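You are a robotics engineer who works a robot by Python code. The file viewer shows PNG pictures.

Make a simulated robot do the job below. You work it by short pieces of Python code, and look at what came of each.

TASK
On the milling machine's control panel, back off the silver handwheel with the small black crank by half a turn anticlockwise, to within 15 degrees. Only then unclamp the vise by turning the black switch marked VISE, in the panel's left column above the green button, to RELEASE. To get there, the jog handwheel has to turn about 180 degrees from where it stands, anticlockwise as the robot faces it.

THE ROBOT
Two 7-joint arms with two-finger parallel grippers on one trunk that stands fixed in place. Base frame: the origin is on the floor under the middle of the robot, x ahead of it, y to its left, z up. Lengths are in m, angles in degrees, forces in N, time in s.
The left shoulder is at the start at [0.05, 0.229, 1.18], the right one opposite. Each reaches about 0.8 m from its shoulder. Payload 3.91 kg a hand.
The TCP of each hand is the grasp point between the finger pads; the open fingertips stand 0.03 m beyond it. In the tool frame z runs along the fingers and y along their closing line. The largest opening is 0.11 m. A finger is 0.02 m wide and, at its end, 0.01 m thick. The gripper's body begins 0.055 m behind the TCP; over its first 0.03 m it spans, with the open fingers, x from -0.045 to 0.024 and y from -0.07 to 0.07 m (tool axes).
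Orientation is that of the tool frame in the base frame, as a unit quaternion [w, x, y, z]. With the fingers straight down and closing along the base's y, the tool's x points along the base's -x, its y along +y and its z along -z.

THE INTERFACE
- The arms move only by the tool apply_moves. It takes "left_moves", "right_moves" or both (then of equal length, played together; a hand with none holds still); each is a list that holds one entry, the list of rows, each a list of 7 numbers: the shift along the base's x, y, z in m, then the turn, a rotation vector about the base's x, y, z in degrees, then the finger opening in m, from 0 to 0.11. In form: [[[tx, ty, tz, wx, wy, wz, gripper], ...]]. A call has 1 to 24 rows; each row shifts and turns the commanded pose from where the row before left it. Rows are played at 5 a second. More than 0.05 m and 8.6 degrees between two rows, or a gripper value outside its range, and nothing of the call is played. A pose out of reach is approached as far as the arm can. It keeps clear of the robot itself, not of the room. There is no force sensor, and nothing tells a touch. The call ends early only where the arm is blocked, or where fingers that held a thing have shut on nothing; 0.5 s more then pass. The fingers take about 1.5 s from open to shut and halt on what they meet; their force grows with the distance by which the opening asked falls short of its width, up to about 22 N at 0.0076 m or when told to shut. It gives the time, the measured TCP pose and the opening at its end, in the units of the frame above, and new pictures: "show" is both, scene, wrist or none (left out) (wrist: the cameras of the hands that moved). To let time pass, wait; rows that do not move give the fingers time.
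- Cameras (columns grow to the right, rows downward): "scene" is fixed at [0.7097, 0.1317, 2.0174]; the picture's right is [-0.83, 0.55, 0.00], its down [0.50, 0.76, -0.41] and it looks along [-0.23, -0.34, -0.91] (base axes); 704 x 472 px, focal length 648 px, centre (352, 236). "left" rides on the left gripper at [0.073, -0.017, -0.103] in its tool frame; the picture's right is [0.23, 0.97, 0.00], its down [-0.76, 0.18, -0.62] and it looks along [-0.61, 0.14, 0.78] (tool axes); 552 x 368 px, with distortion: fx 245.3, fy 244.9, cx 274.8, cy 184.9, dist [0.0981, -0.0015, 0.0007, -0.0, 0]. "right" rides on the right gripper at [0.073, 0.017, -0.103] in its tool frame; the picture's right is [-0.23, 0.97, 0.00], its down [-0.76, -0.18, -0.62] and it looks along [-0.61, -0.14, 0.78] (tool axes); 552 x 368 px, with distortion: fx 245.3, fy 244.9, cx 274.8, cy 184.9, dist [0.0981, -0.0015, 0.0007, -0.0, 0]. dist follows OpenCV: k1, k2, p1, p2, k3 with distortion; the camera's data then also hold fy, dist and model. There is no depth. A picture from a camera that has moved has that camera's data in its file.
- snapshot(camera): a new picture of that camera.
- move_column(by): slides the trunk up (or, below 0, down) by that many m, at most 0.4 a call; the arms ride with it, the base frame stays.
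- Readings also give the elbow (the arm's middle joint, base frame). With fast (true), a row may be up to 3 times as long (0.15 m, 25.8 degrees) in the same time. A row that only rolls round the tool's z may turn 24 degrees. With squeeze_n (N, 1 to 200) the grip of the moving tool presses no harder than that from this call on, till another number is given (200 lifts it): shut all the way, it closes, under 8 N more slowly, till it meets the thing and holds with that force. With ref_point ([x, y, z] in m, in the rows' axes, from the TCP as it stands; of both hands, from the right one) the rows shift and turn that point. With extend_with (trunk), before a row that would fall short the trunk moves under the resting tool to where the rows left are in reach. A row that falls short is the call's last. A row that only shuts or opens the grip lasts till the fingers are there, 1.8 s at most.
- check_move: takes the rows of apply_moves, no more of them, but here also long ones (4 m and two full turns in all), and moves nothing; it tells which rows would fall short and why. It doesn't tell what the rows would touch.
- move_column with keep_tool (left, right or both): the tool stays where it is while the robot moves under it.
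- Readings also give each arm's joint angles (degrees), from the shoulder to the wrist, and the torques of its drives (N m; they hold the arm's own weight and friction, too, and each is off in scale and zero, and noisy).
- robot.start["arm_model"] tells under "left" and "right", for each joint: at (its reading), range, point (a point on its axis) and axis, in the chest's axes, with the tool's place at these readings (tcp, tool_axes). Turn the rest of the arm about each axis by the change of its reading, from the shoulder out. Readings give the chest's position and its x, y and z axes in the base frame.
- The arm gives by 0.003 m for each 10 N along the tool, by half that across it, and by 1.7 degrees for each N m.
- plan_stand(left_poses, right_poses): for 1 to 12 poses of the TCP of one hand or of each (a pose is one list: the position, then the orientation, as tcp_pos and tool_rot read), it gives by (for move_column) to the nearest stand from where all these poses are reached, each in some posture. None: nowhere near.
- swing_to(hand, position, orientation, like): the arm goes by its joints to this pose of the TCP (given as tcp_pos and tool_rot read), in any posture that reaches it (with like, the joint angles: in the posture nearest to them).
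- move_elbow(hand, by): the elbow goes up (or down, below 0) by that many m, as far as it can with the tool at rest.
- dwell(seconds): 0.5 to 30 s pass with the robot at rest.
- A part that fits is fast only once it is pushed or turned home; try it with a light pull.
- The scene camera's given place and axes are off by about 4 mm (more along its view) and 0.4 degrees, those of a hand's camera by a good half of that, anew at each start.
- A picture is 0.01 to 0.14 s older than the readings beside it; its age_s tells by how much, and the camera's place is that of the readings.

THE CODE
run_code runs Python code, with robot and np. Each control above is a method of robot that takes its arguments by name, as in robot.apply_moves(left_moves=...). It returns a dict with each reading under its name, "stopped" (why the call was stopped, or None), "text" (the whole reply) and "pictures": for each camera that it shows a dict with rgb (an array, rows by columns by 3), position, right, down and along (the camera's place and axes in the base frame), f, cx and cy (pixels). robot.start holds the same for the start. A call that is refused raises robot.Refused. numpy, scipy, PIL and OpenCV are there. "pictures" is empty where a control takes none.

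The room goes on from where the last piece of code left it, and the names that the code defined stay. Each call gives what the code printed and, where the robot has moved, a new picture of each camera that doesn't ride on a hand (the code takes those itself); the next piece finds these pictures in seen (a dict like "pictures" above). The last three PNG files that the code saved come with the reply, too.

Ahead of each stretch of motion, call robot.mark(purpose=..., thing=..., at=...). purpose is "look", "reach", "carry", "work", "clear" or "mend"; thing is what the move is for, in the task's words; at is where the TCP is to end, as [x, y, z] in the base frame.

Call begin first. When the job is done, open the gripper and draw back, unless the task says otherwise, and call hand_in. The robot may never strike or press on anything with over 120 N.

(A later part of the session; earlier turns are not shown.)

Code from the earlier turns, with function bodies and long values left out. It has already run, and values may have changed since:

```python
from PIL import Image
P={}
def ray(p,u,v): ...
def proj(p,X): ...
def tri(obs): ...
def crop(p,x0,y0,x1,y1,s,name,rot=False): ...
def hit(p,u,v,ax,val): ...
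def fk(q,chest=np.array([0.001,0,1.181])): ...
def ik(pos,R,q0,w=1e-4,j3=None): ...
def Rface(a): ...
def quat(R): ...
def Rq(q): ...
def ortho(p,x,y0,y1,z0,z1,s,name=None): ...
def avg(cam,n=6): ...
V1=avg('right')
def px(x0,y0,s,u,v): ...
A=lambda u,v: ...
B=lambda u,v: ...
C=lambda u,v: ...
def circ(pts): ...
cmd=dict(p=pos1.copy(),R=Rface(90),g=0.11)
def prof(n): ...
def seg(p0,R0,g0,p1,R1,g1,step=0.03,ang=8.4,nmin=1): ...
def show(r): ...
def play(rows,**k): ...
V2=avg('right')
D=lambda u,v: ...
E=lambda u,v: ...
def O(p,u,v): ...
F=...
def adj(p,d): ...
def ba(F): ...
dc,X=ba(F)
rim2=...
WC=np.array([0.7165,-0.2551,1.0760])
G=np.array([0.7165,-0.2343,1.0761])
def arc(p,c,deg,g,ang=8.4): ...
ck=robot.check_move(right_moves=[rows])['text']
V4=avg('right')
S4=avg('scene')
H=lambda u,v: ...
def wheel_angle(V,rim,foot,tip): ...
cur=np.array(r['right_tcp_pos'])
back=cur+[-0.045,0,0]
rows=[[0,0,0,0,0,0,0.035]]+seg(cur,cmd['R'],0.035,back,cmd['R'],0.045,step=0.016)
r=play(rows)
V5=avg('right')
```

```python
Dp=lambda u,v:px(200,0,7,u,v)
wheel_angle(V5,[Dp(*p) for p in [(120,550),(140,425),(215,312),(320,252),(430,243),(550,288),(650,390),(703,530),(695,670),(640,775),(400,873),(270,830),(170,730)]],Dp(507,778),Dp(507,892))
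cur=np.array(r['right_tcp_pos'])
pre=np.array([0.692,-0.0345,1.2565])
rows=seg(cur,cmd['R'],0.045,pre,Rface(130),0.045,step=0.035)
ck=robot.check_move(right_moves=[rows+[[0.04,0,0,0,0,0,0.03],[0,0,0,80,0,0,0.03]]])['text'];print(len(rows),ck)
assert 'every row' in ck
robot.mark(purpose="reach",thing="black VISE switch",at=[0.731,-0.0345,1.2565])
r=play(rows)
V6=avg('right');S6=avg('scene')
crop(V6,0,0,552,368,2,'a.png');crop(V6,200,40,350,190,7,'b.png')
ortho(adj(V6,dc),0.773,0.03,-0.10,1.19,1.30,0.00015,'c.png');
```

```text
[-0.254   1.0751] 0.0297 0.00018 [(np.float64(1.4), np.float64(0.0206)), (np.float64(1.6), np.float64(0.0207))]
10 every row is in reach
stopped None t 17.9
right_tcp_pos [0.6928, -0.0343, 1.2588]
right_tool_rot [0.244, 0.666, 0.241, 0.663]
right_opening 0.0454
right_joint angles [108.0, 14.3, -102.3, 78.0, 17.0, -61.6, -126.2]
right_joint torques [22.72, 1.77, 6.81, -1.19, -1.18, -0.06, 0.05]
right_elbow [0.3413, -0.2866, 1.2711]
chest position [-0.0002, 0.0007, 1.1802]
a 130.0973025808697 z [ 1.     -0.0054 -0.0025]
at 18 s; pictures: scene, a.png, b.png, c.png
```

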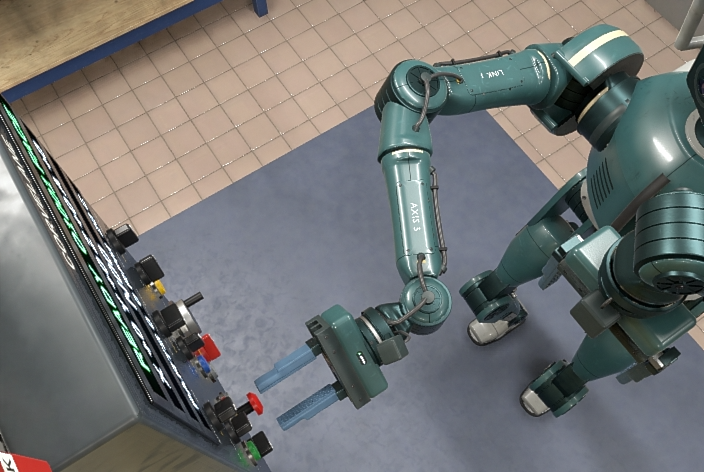

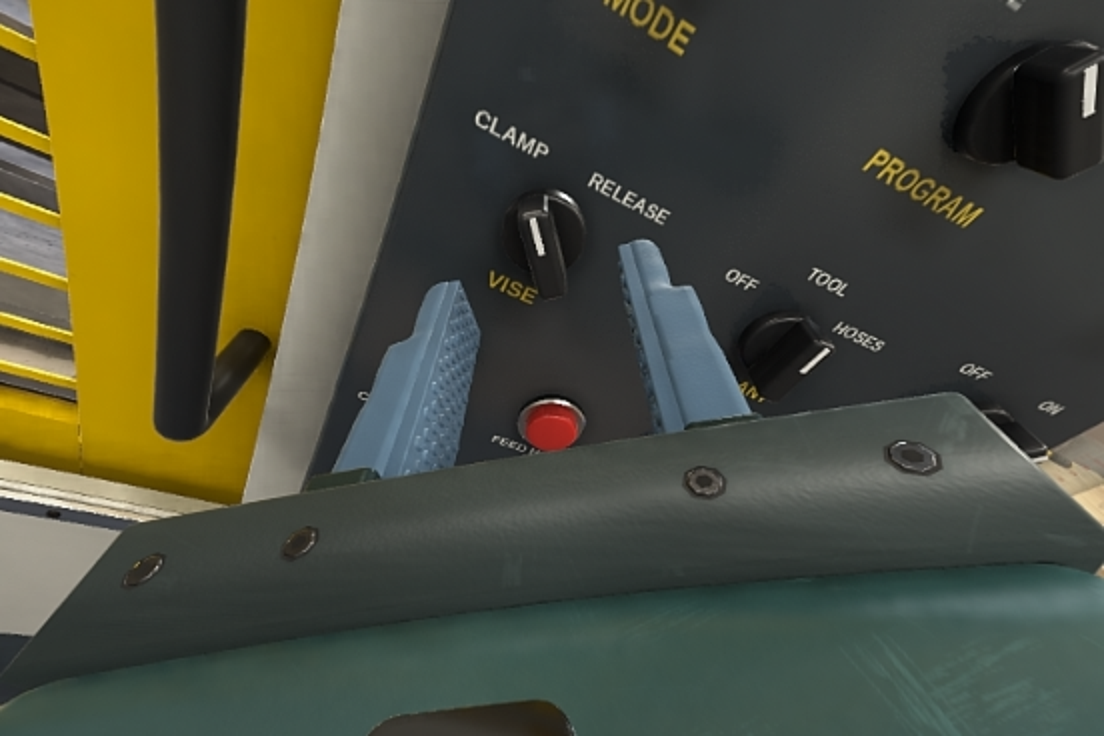

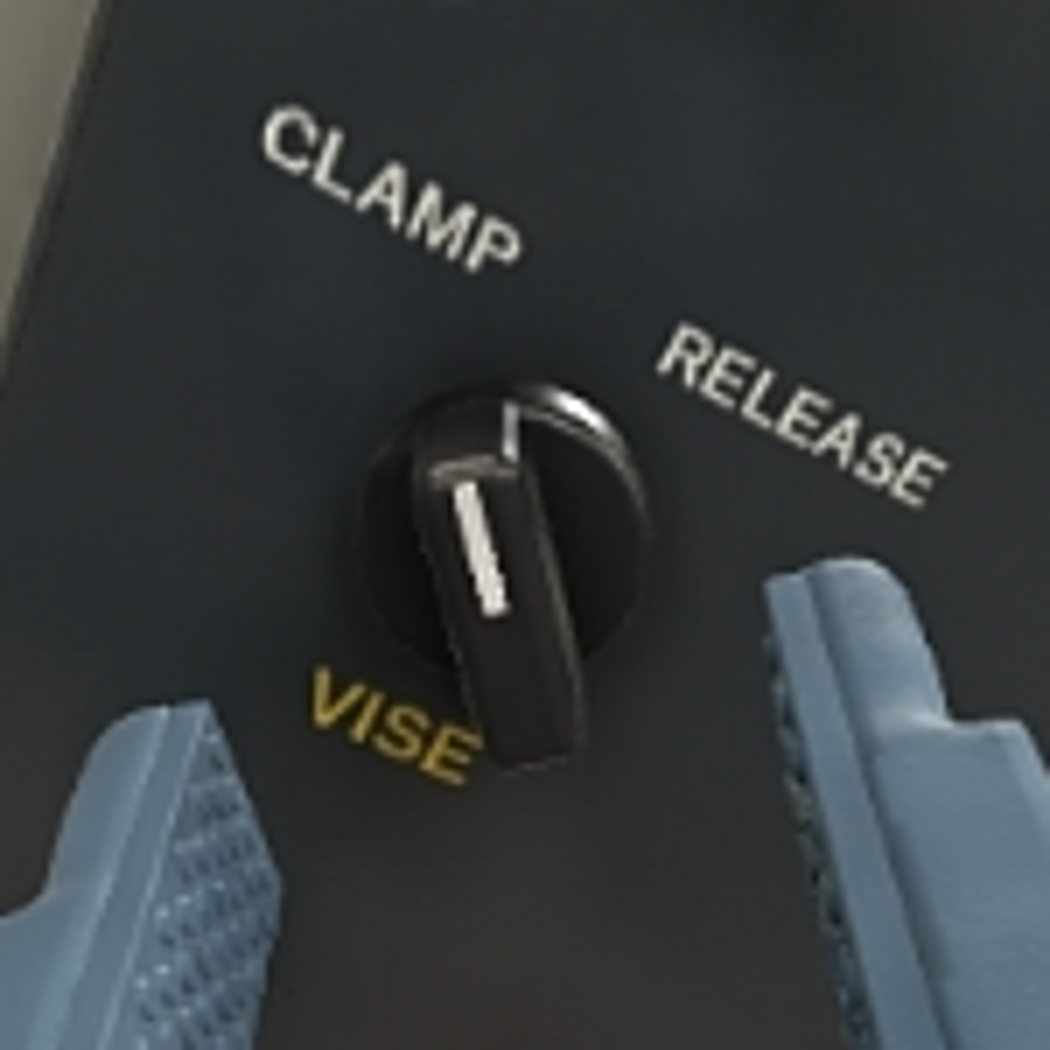

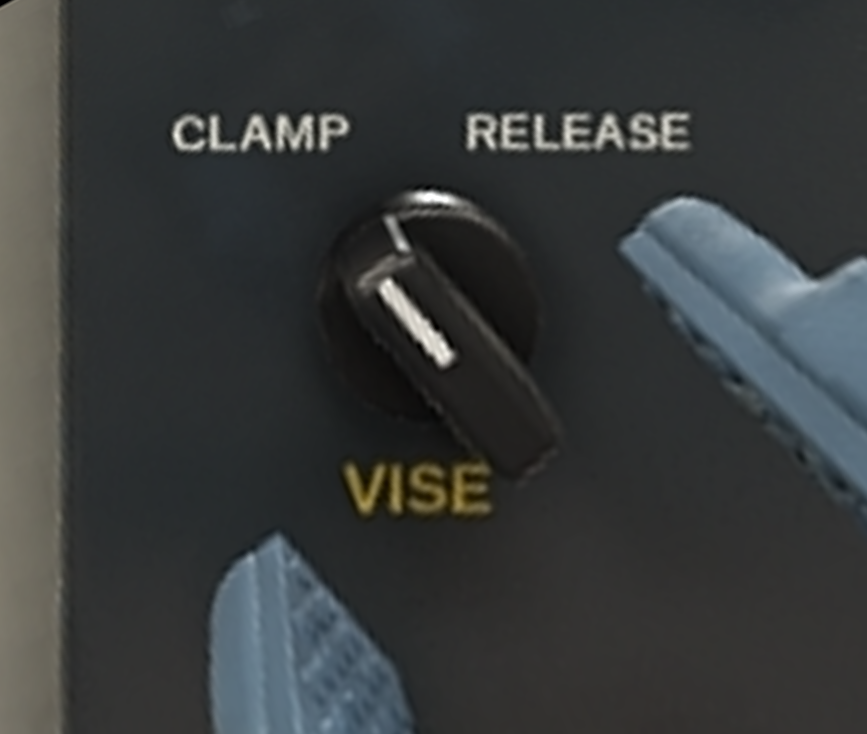

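```python
def O2(p,u,v): return (p,*proj(adj(p,dc),[0.773,0.03-u*0.00015,1.30-v*0.00015])[0])
F2=dict(F)
F2.update(vise=[O2(V1,429,488),O2(V6,418,489)],clamp=[O2(V1,272,133),O2(V6,261,133)],rel=[O2(V1,589,132),O2(V6,579,132)],
  m0=[O2(V1,220,234),O2(V6,383,283)],m1=[O2(V1,283,309),O2(V6,449,363)])
dc2,X2=ba(F2)
d=X2['m0']-X2['m1'];print('pointer',np.degrees(np.arctan2(d[2],-d[1])))
xf=(X2['m0'][0]+X2['m1'][0])/2
for dd in [dc,dc2]:
    cs=[hit(adj(V6,dd),*px(200,40,7,u,v),0,xf+0.001) for u,v in [(425,470),(520,455),(580,757),(497,775)]]
    print(np.array(cs),np.mean(cs,0))
o=ortho(adj(V1,dc),xf,-0.235,-0.295,1.23,1.29,0.0001,'a.png')
```

```text
cam [0.0015 0.     0.0001] [ 0.0637  0.0385 -0.1223] rms 0.08132699670713349
tip [ 0.7239 -0.2341  1.0758]
foot [ 0.7521 -0.2344  1.0762]
c1 [ 0.7746 -0.2013  1.0092]
c2 [ 0.7737 -0.2584  1.0096]
c3 [ 0.7755 -0.2584  0.9519]
lamp [ 0.7729 -0.2645  1.2276]
cool [ 0.7727 -0.1489  1.2271]
work [ 0.7728 -0.2813  1.1398]
turn [ 0.7726 -0.2548  1.0232]
yel [ 0.7628 -0.2818  1.1665]
wh [ 0.7628 -0.2154  1.1664]
vise [ 0.7743 -0.033   1.226 ]
clamp [ 0.7745 -0.0092  1.2796]
rel [ 0.7743 -0.0572  1.2798]
m0 [ 0.7477 -0.0237  1.2668]
m1 [ 0.7478 -0.0323  1.2565]
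pointer 129.59424778699045
[[ 0.7487 -0.02    1.2661]
 [ 0.7487 -0.0273  1.2714]
 [ 0.7487 -0.0475  1.2456]
 [ 0.7487 -0.0406  1.2397]] [ 0.7487 -0.0339  1.2557]
[[ 0.7487 -0.02    1.2661]
 [ 0.7487 -0.0273  1.2714]
 [ 0.7487 -0.0476  1.2456]
 [ 0.7487 -0.0407  1.2397]] [ 0.7487 -0.0339  1.2557]
at 18 s; pictures: a.png
```

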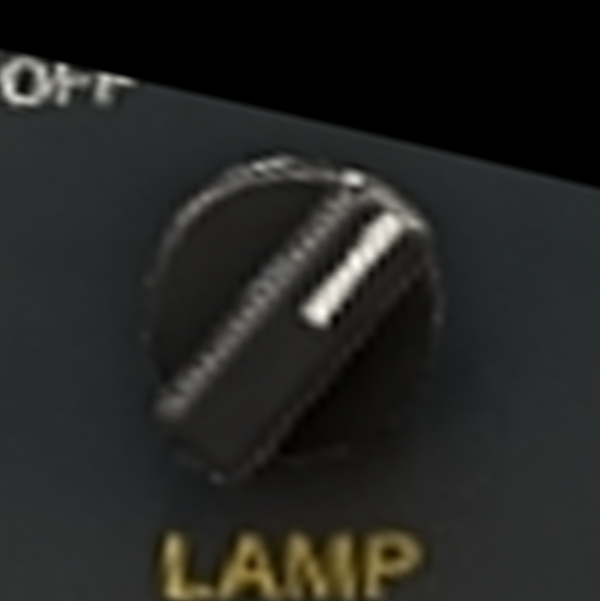

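```python
cur=np.array(r['right_tcp_pos']);GS=np.array([0.7325,-0.0334,1.2560])
robot.mark(purpose="reach",thing="black VISE switch",at=GS.tolist())
rows=seg(cur,cmd['R'],0.045,GS,Rface(130),0.028,step=0.012)
r=play(rows)
err=GS-np.array(r['right_tcp_pos']);print('err',err)
err[0]=0
if np.linalg.norm(err)<0.0008: err[:]=0
r=play(([[*map(float,err),0,0,0,0.02]] if err.any() else [])+[[0,0,0,0,0,0,0.0]])
V7=avg('right');S7=avg('scene')
crop(V7,150,40,400,260,4,'a.png');crop(S7,200,360,320,465,8,'b.png')
```

```text
stopped None t 19.5
right_tcp_pos [0.7313, -0.0344, 1.2546]
right_tool_rot [0.241, 0.665, 0.245, 0.663]
right_opening 0.0275
right_joint angles [105.8, 10.4, -102.3, 66.0, 16.8, -53.5, -127.8]
right_joint torques [24.17, 0.94, 6.51, -1.32, -0.91, -0.16, 0.07]
right_elbow [0.3492, -0.2649, 1.2589]
chest position [-0.0002, 0.0006, 1.1802]
a 130.2017271540335 z [ 1.      0.0043 -0.0046]
err [0.0012 0.001  0.0014]
stopped None t 20.2
right_tcp_pos [0.7317, -0.0347, 1.2566]
right_tool_rot [0.241, 0.666, 0.242, 0.663]
right_opening 0.0109
right_joint angles [105.8, 10.2, -102.3, 65.7, 16.9, -53.6, -127.9]
right_joint torques [24.12, 0.25, 6.82, -1.25, -1.32, 0.24, 0.11]
right_elbow [0.3491, -0.2633, 1.2595]
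chest position [-0.0002, 0.0004, 1.1802]
a 129.94572140843587 z [ 1.     -0.0001 -0.0045]
at 20 s; pictures: scene, a.png, b.png
```

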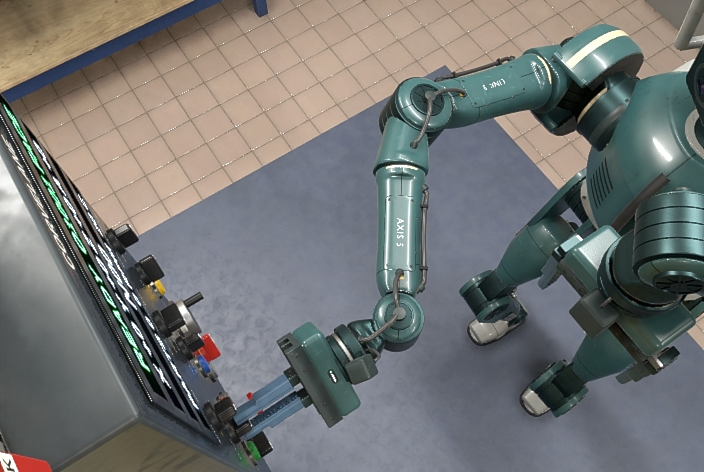

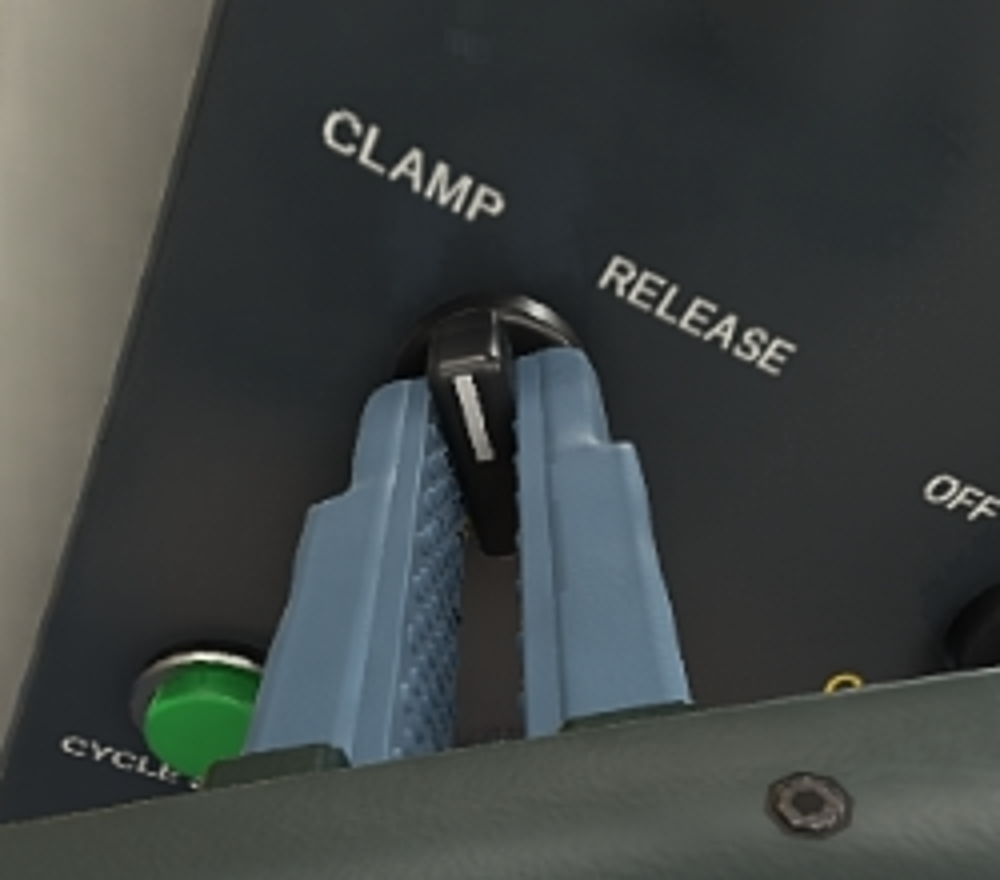

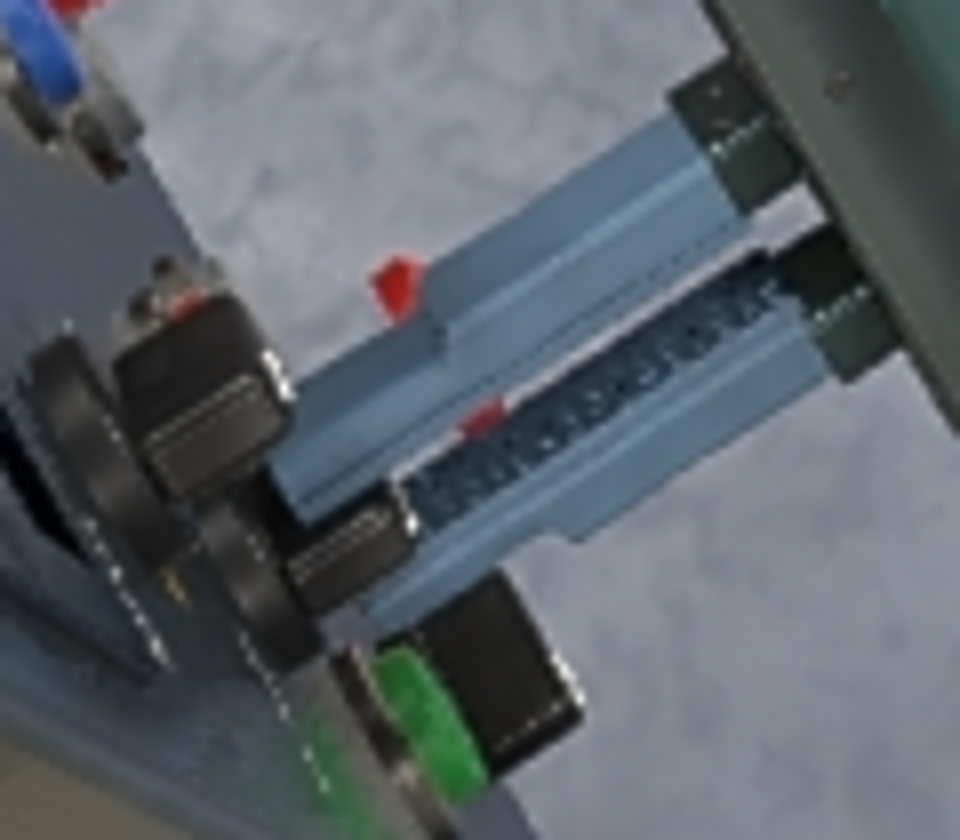

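```python
robot.mark(purpose="work",thing="black VISE switch, to RELEASE",at=GS.tolist())
rows=seg(GS,Rface(130),0,GS,Rface(50),0,ang=10.1)
r=play(rows)
V8=avg('right');S8=avg('scene')
crop(V8,150,40,400,260,4,'a.png')
ortho(adj(V8,dc),0.773,0.03,-0.10,1.19,1.30,0.00015,'b.png')
ortho(S8,0.776,0.05,-0.36,1.3,1.75,0.0006,'c.png');
```

```text
stopped None t 22.4
right_tcp_pos [0.7319, -0.0362, 1.2563]
right_tool_rot [-0.242, 0.665, -0.242, 0.663]
right_opening 0.0109
right_joint angles [90.8, 10.1, -76.0, 65.9, 4.0, -56.3, -66.0]
right_joint torques [24.87, -2.18, 6.42, 1.22, -0.74, 0.72, 0.11]
right_elbow [0.3587, -0.2669, 1.1901]
chest position [-0.0002, 0.0003, 1.1803]
a 49.95059548881975 z [ 1.      0.001  -0.0027]
at 22 s; pictures: scene, a.png, b.png, c.png
```

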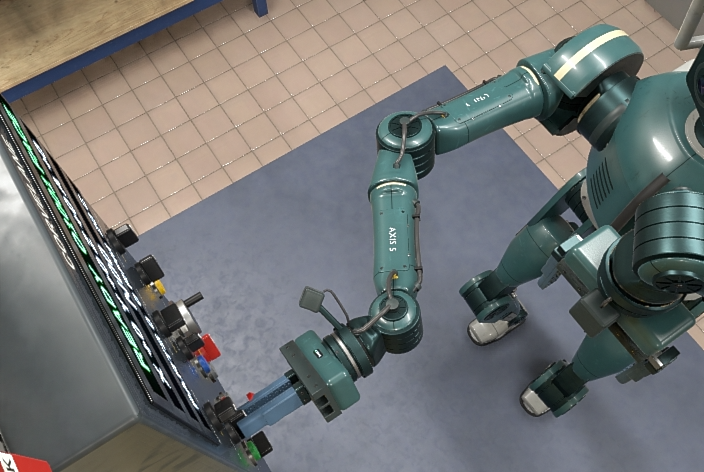

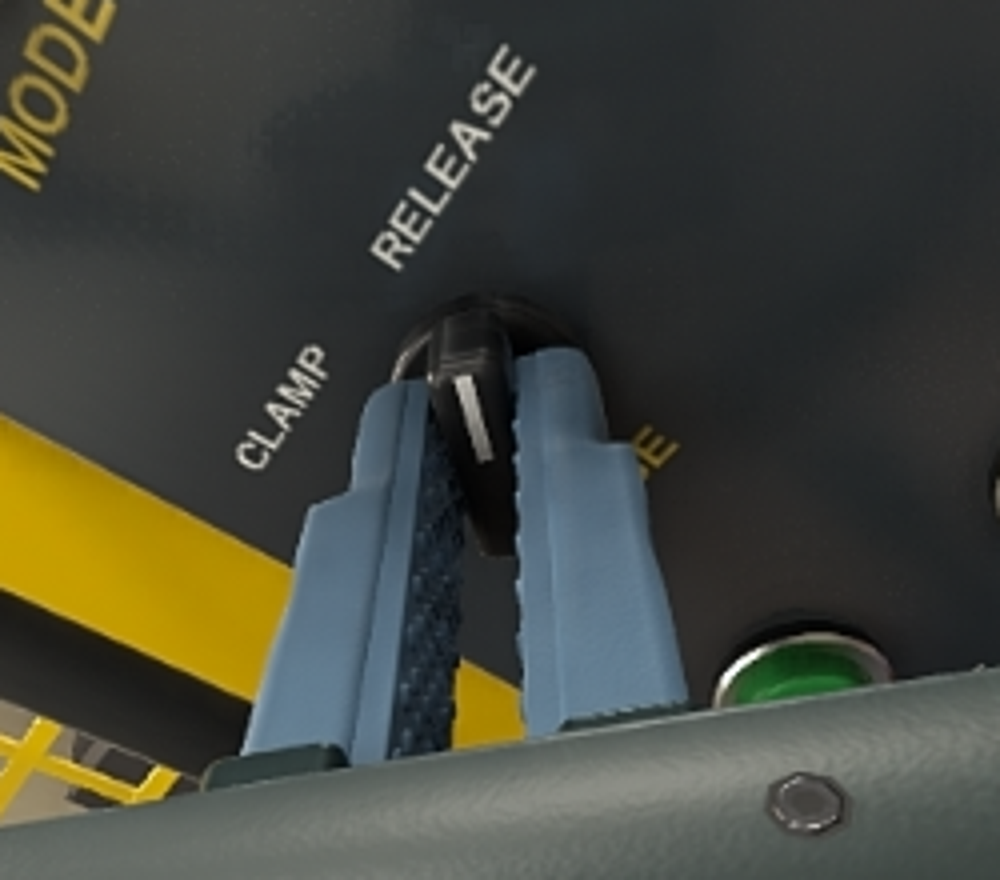

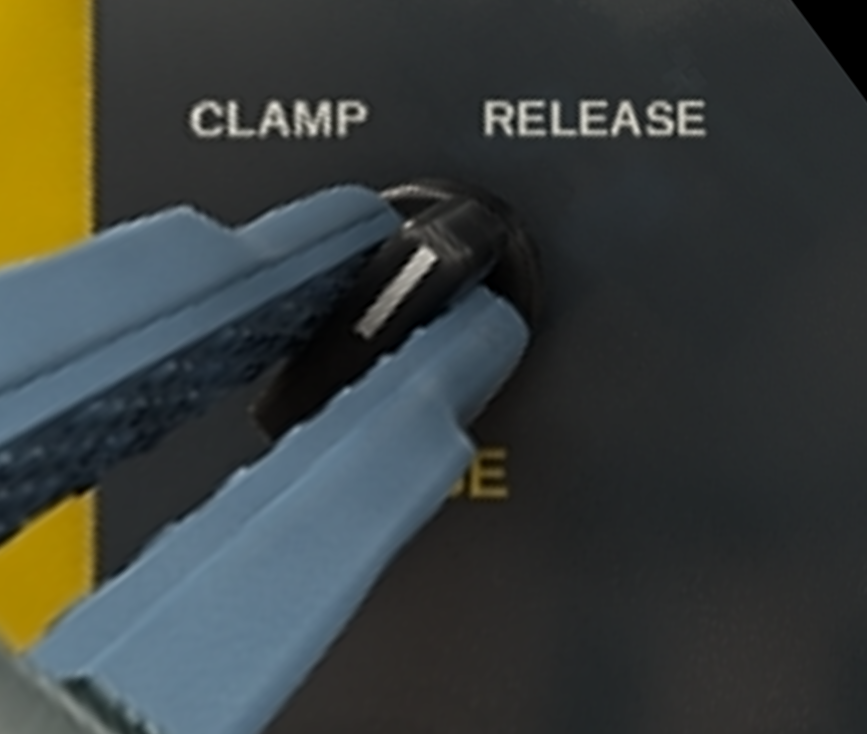

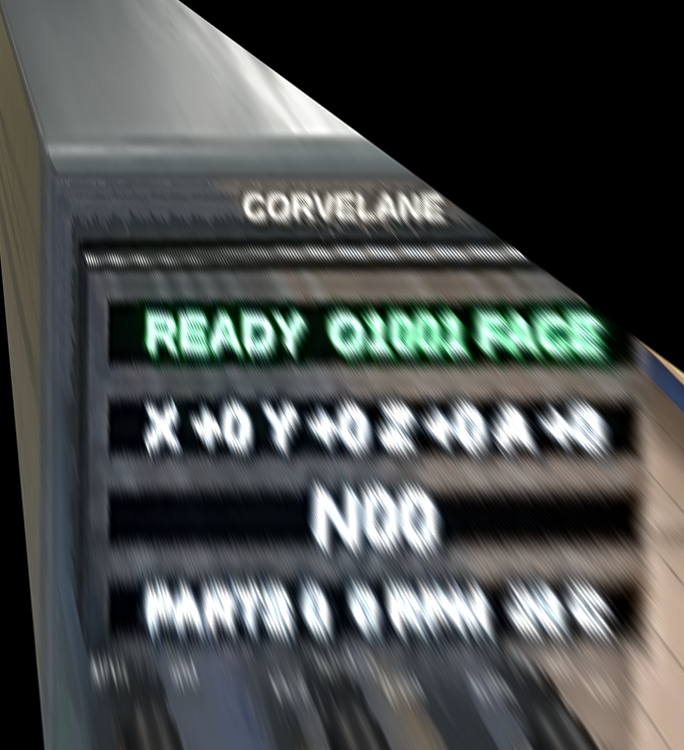

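```python
cur=np.array(r['right_tcp_pos'])
rows=[[0,0,0,0,0,0,0.035],[-0.012,0,0,0,0,0,0.04],[-0.025,0,0,0,0,0,0.05],[-0.032,-0.012,-0.003,0,0,0,0.065],[-0.03,-0.025,-0.007,0,0,0,0.08],[-0.028,-0.028,-0.008,0,0,0,0.095],[-0.02,-0.022,-0.006,0,0,0,0.105],[-0.008,-0.01,-0.002,0,0,0,0.11]]
end=cur+np.sum(rows,0)[:3]
ck=robot.check_move(right_moves=[rows])['text'];print(ck,end);assert 'every row' in ck
robot.mark(purpose="clear",thing="black VISE switch",at=end.tolist())
r=play(rows)
V9=avg('right')
crop(V9,0,0,552,368,2,'a.png')
ortho(adj(V9,dc),0.752,0.03,-0.34,0.93,1.38,0.00045,'b.png')
o1=ortho(adj(V2,dc),0.752,-0.205,-0.305,1.025,1.125,0.0002);o2=ortho(adj(V9,dc),0.752,-0.205,-0.305,1.025,1.125,0.0002);o3=ortho(adj(V9,dc),0.748,0.01,-0.09,1.205,1.305,0.0002)
Image.fromarray(np.hstack([o1[:499],o2[:499],o3[:499]])).save('c.png')
```

```text
every row is in reach [ 0.5769 -0.1332  1.2303]
stopped None t 24.8
right_tcp_pos [0.5752, -0.1315, 1.2279]
right_tool_rot [-0.242, 0.664, -0.242, 0.665]
right_opening 0.1099
right_joint angles [83.3, 39.3, -72.9, 117.0, 4.2, -77.3, -64.1]
right_joint torques [18.11, 0.36, 7.24, 0.09, -1.08, 0.13, 0.06]
right_elbow [0.3015, -0.4113, 1.1563]
chest position [-0.0003, 0.0005, 1.1802]
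a 49.97839358173596 z [ 1.     -0.0005  0.0013]
at 25 s; pictures: scene, a.png, b.png, c.png
```

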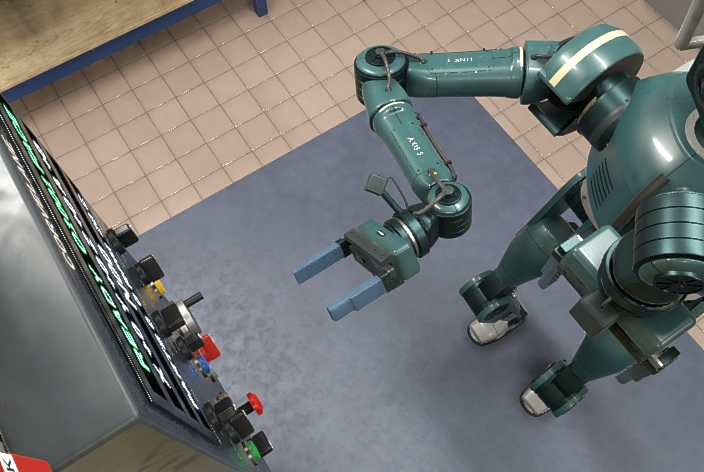

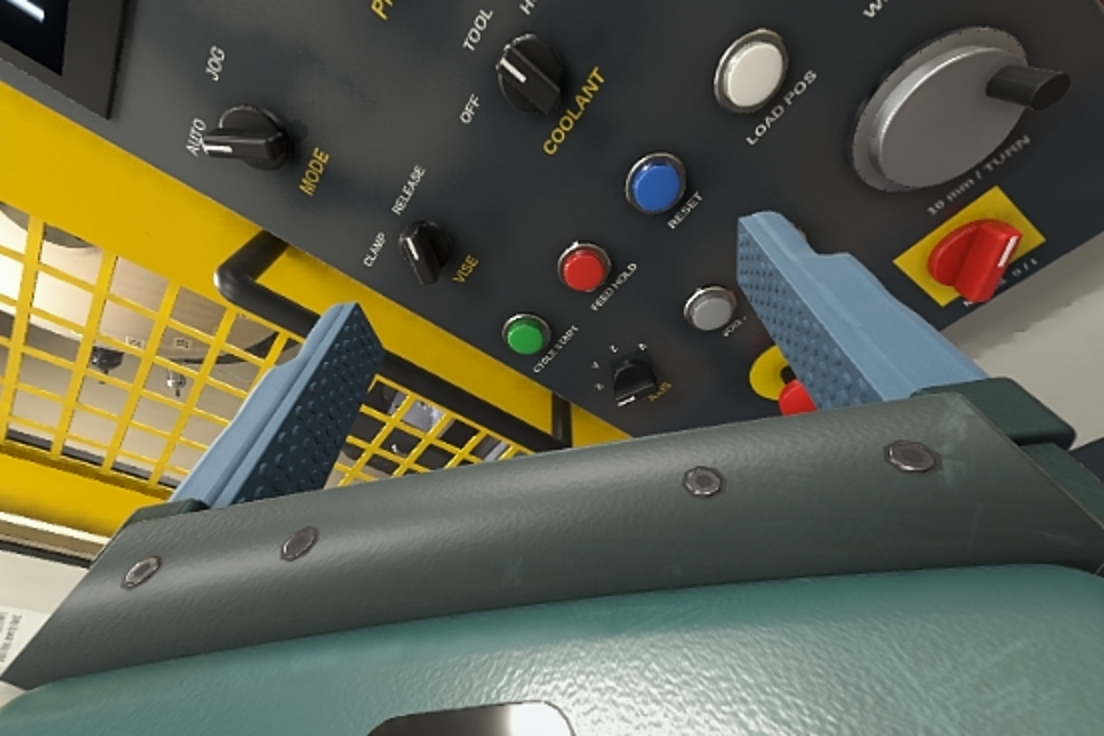

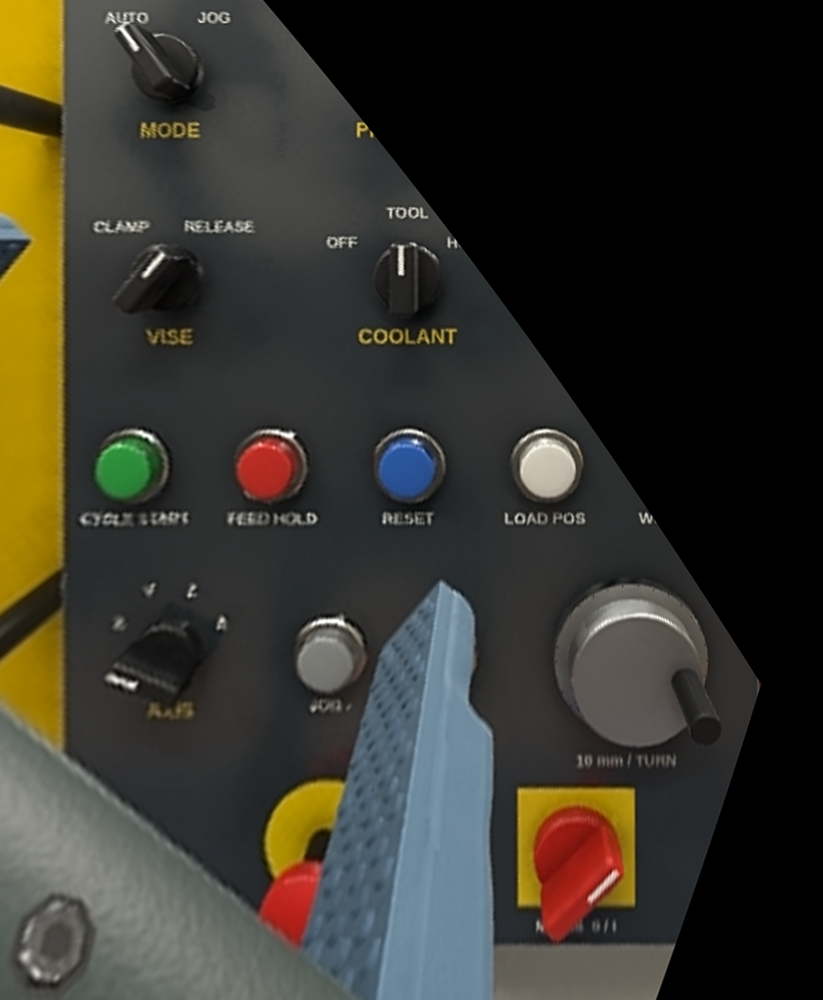

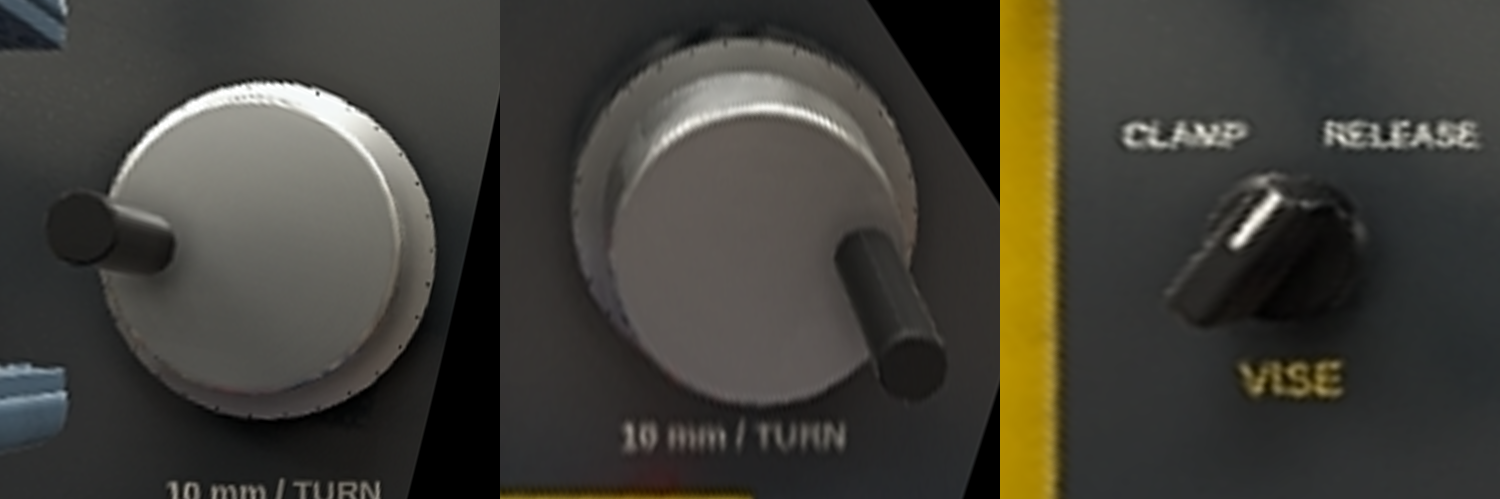

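Request:
hand_in()

```text
Handed in.
```

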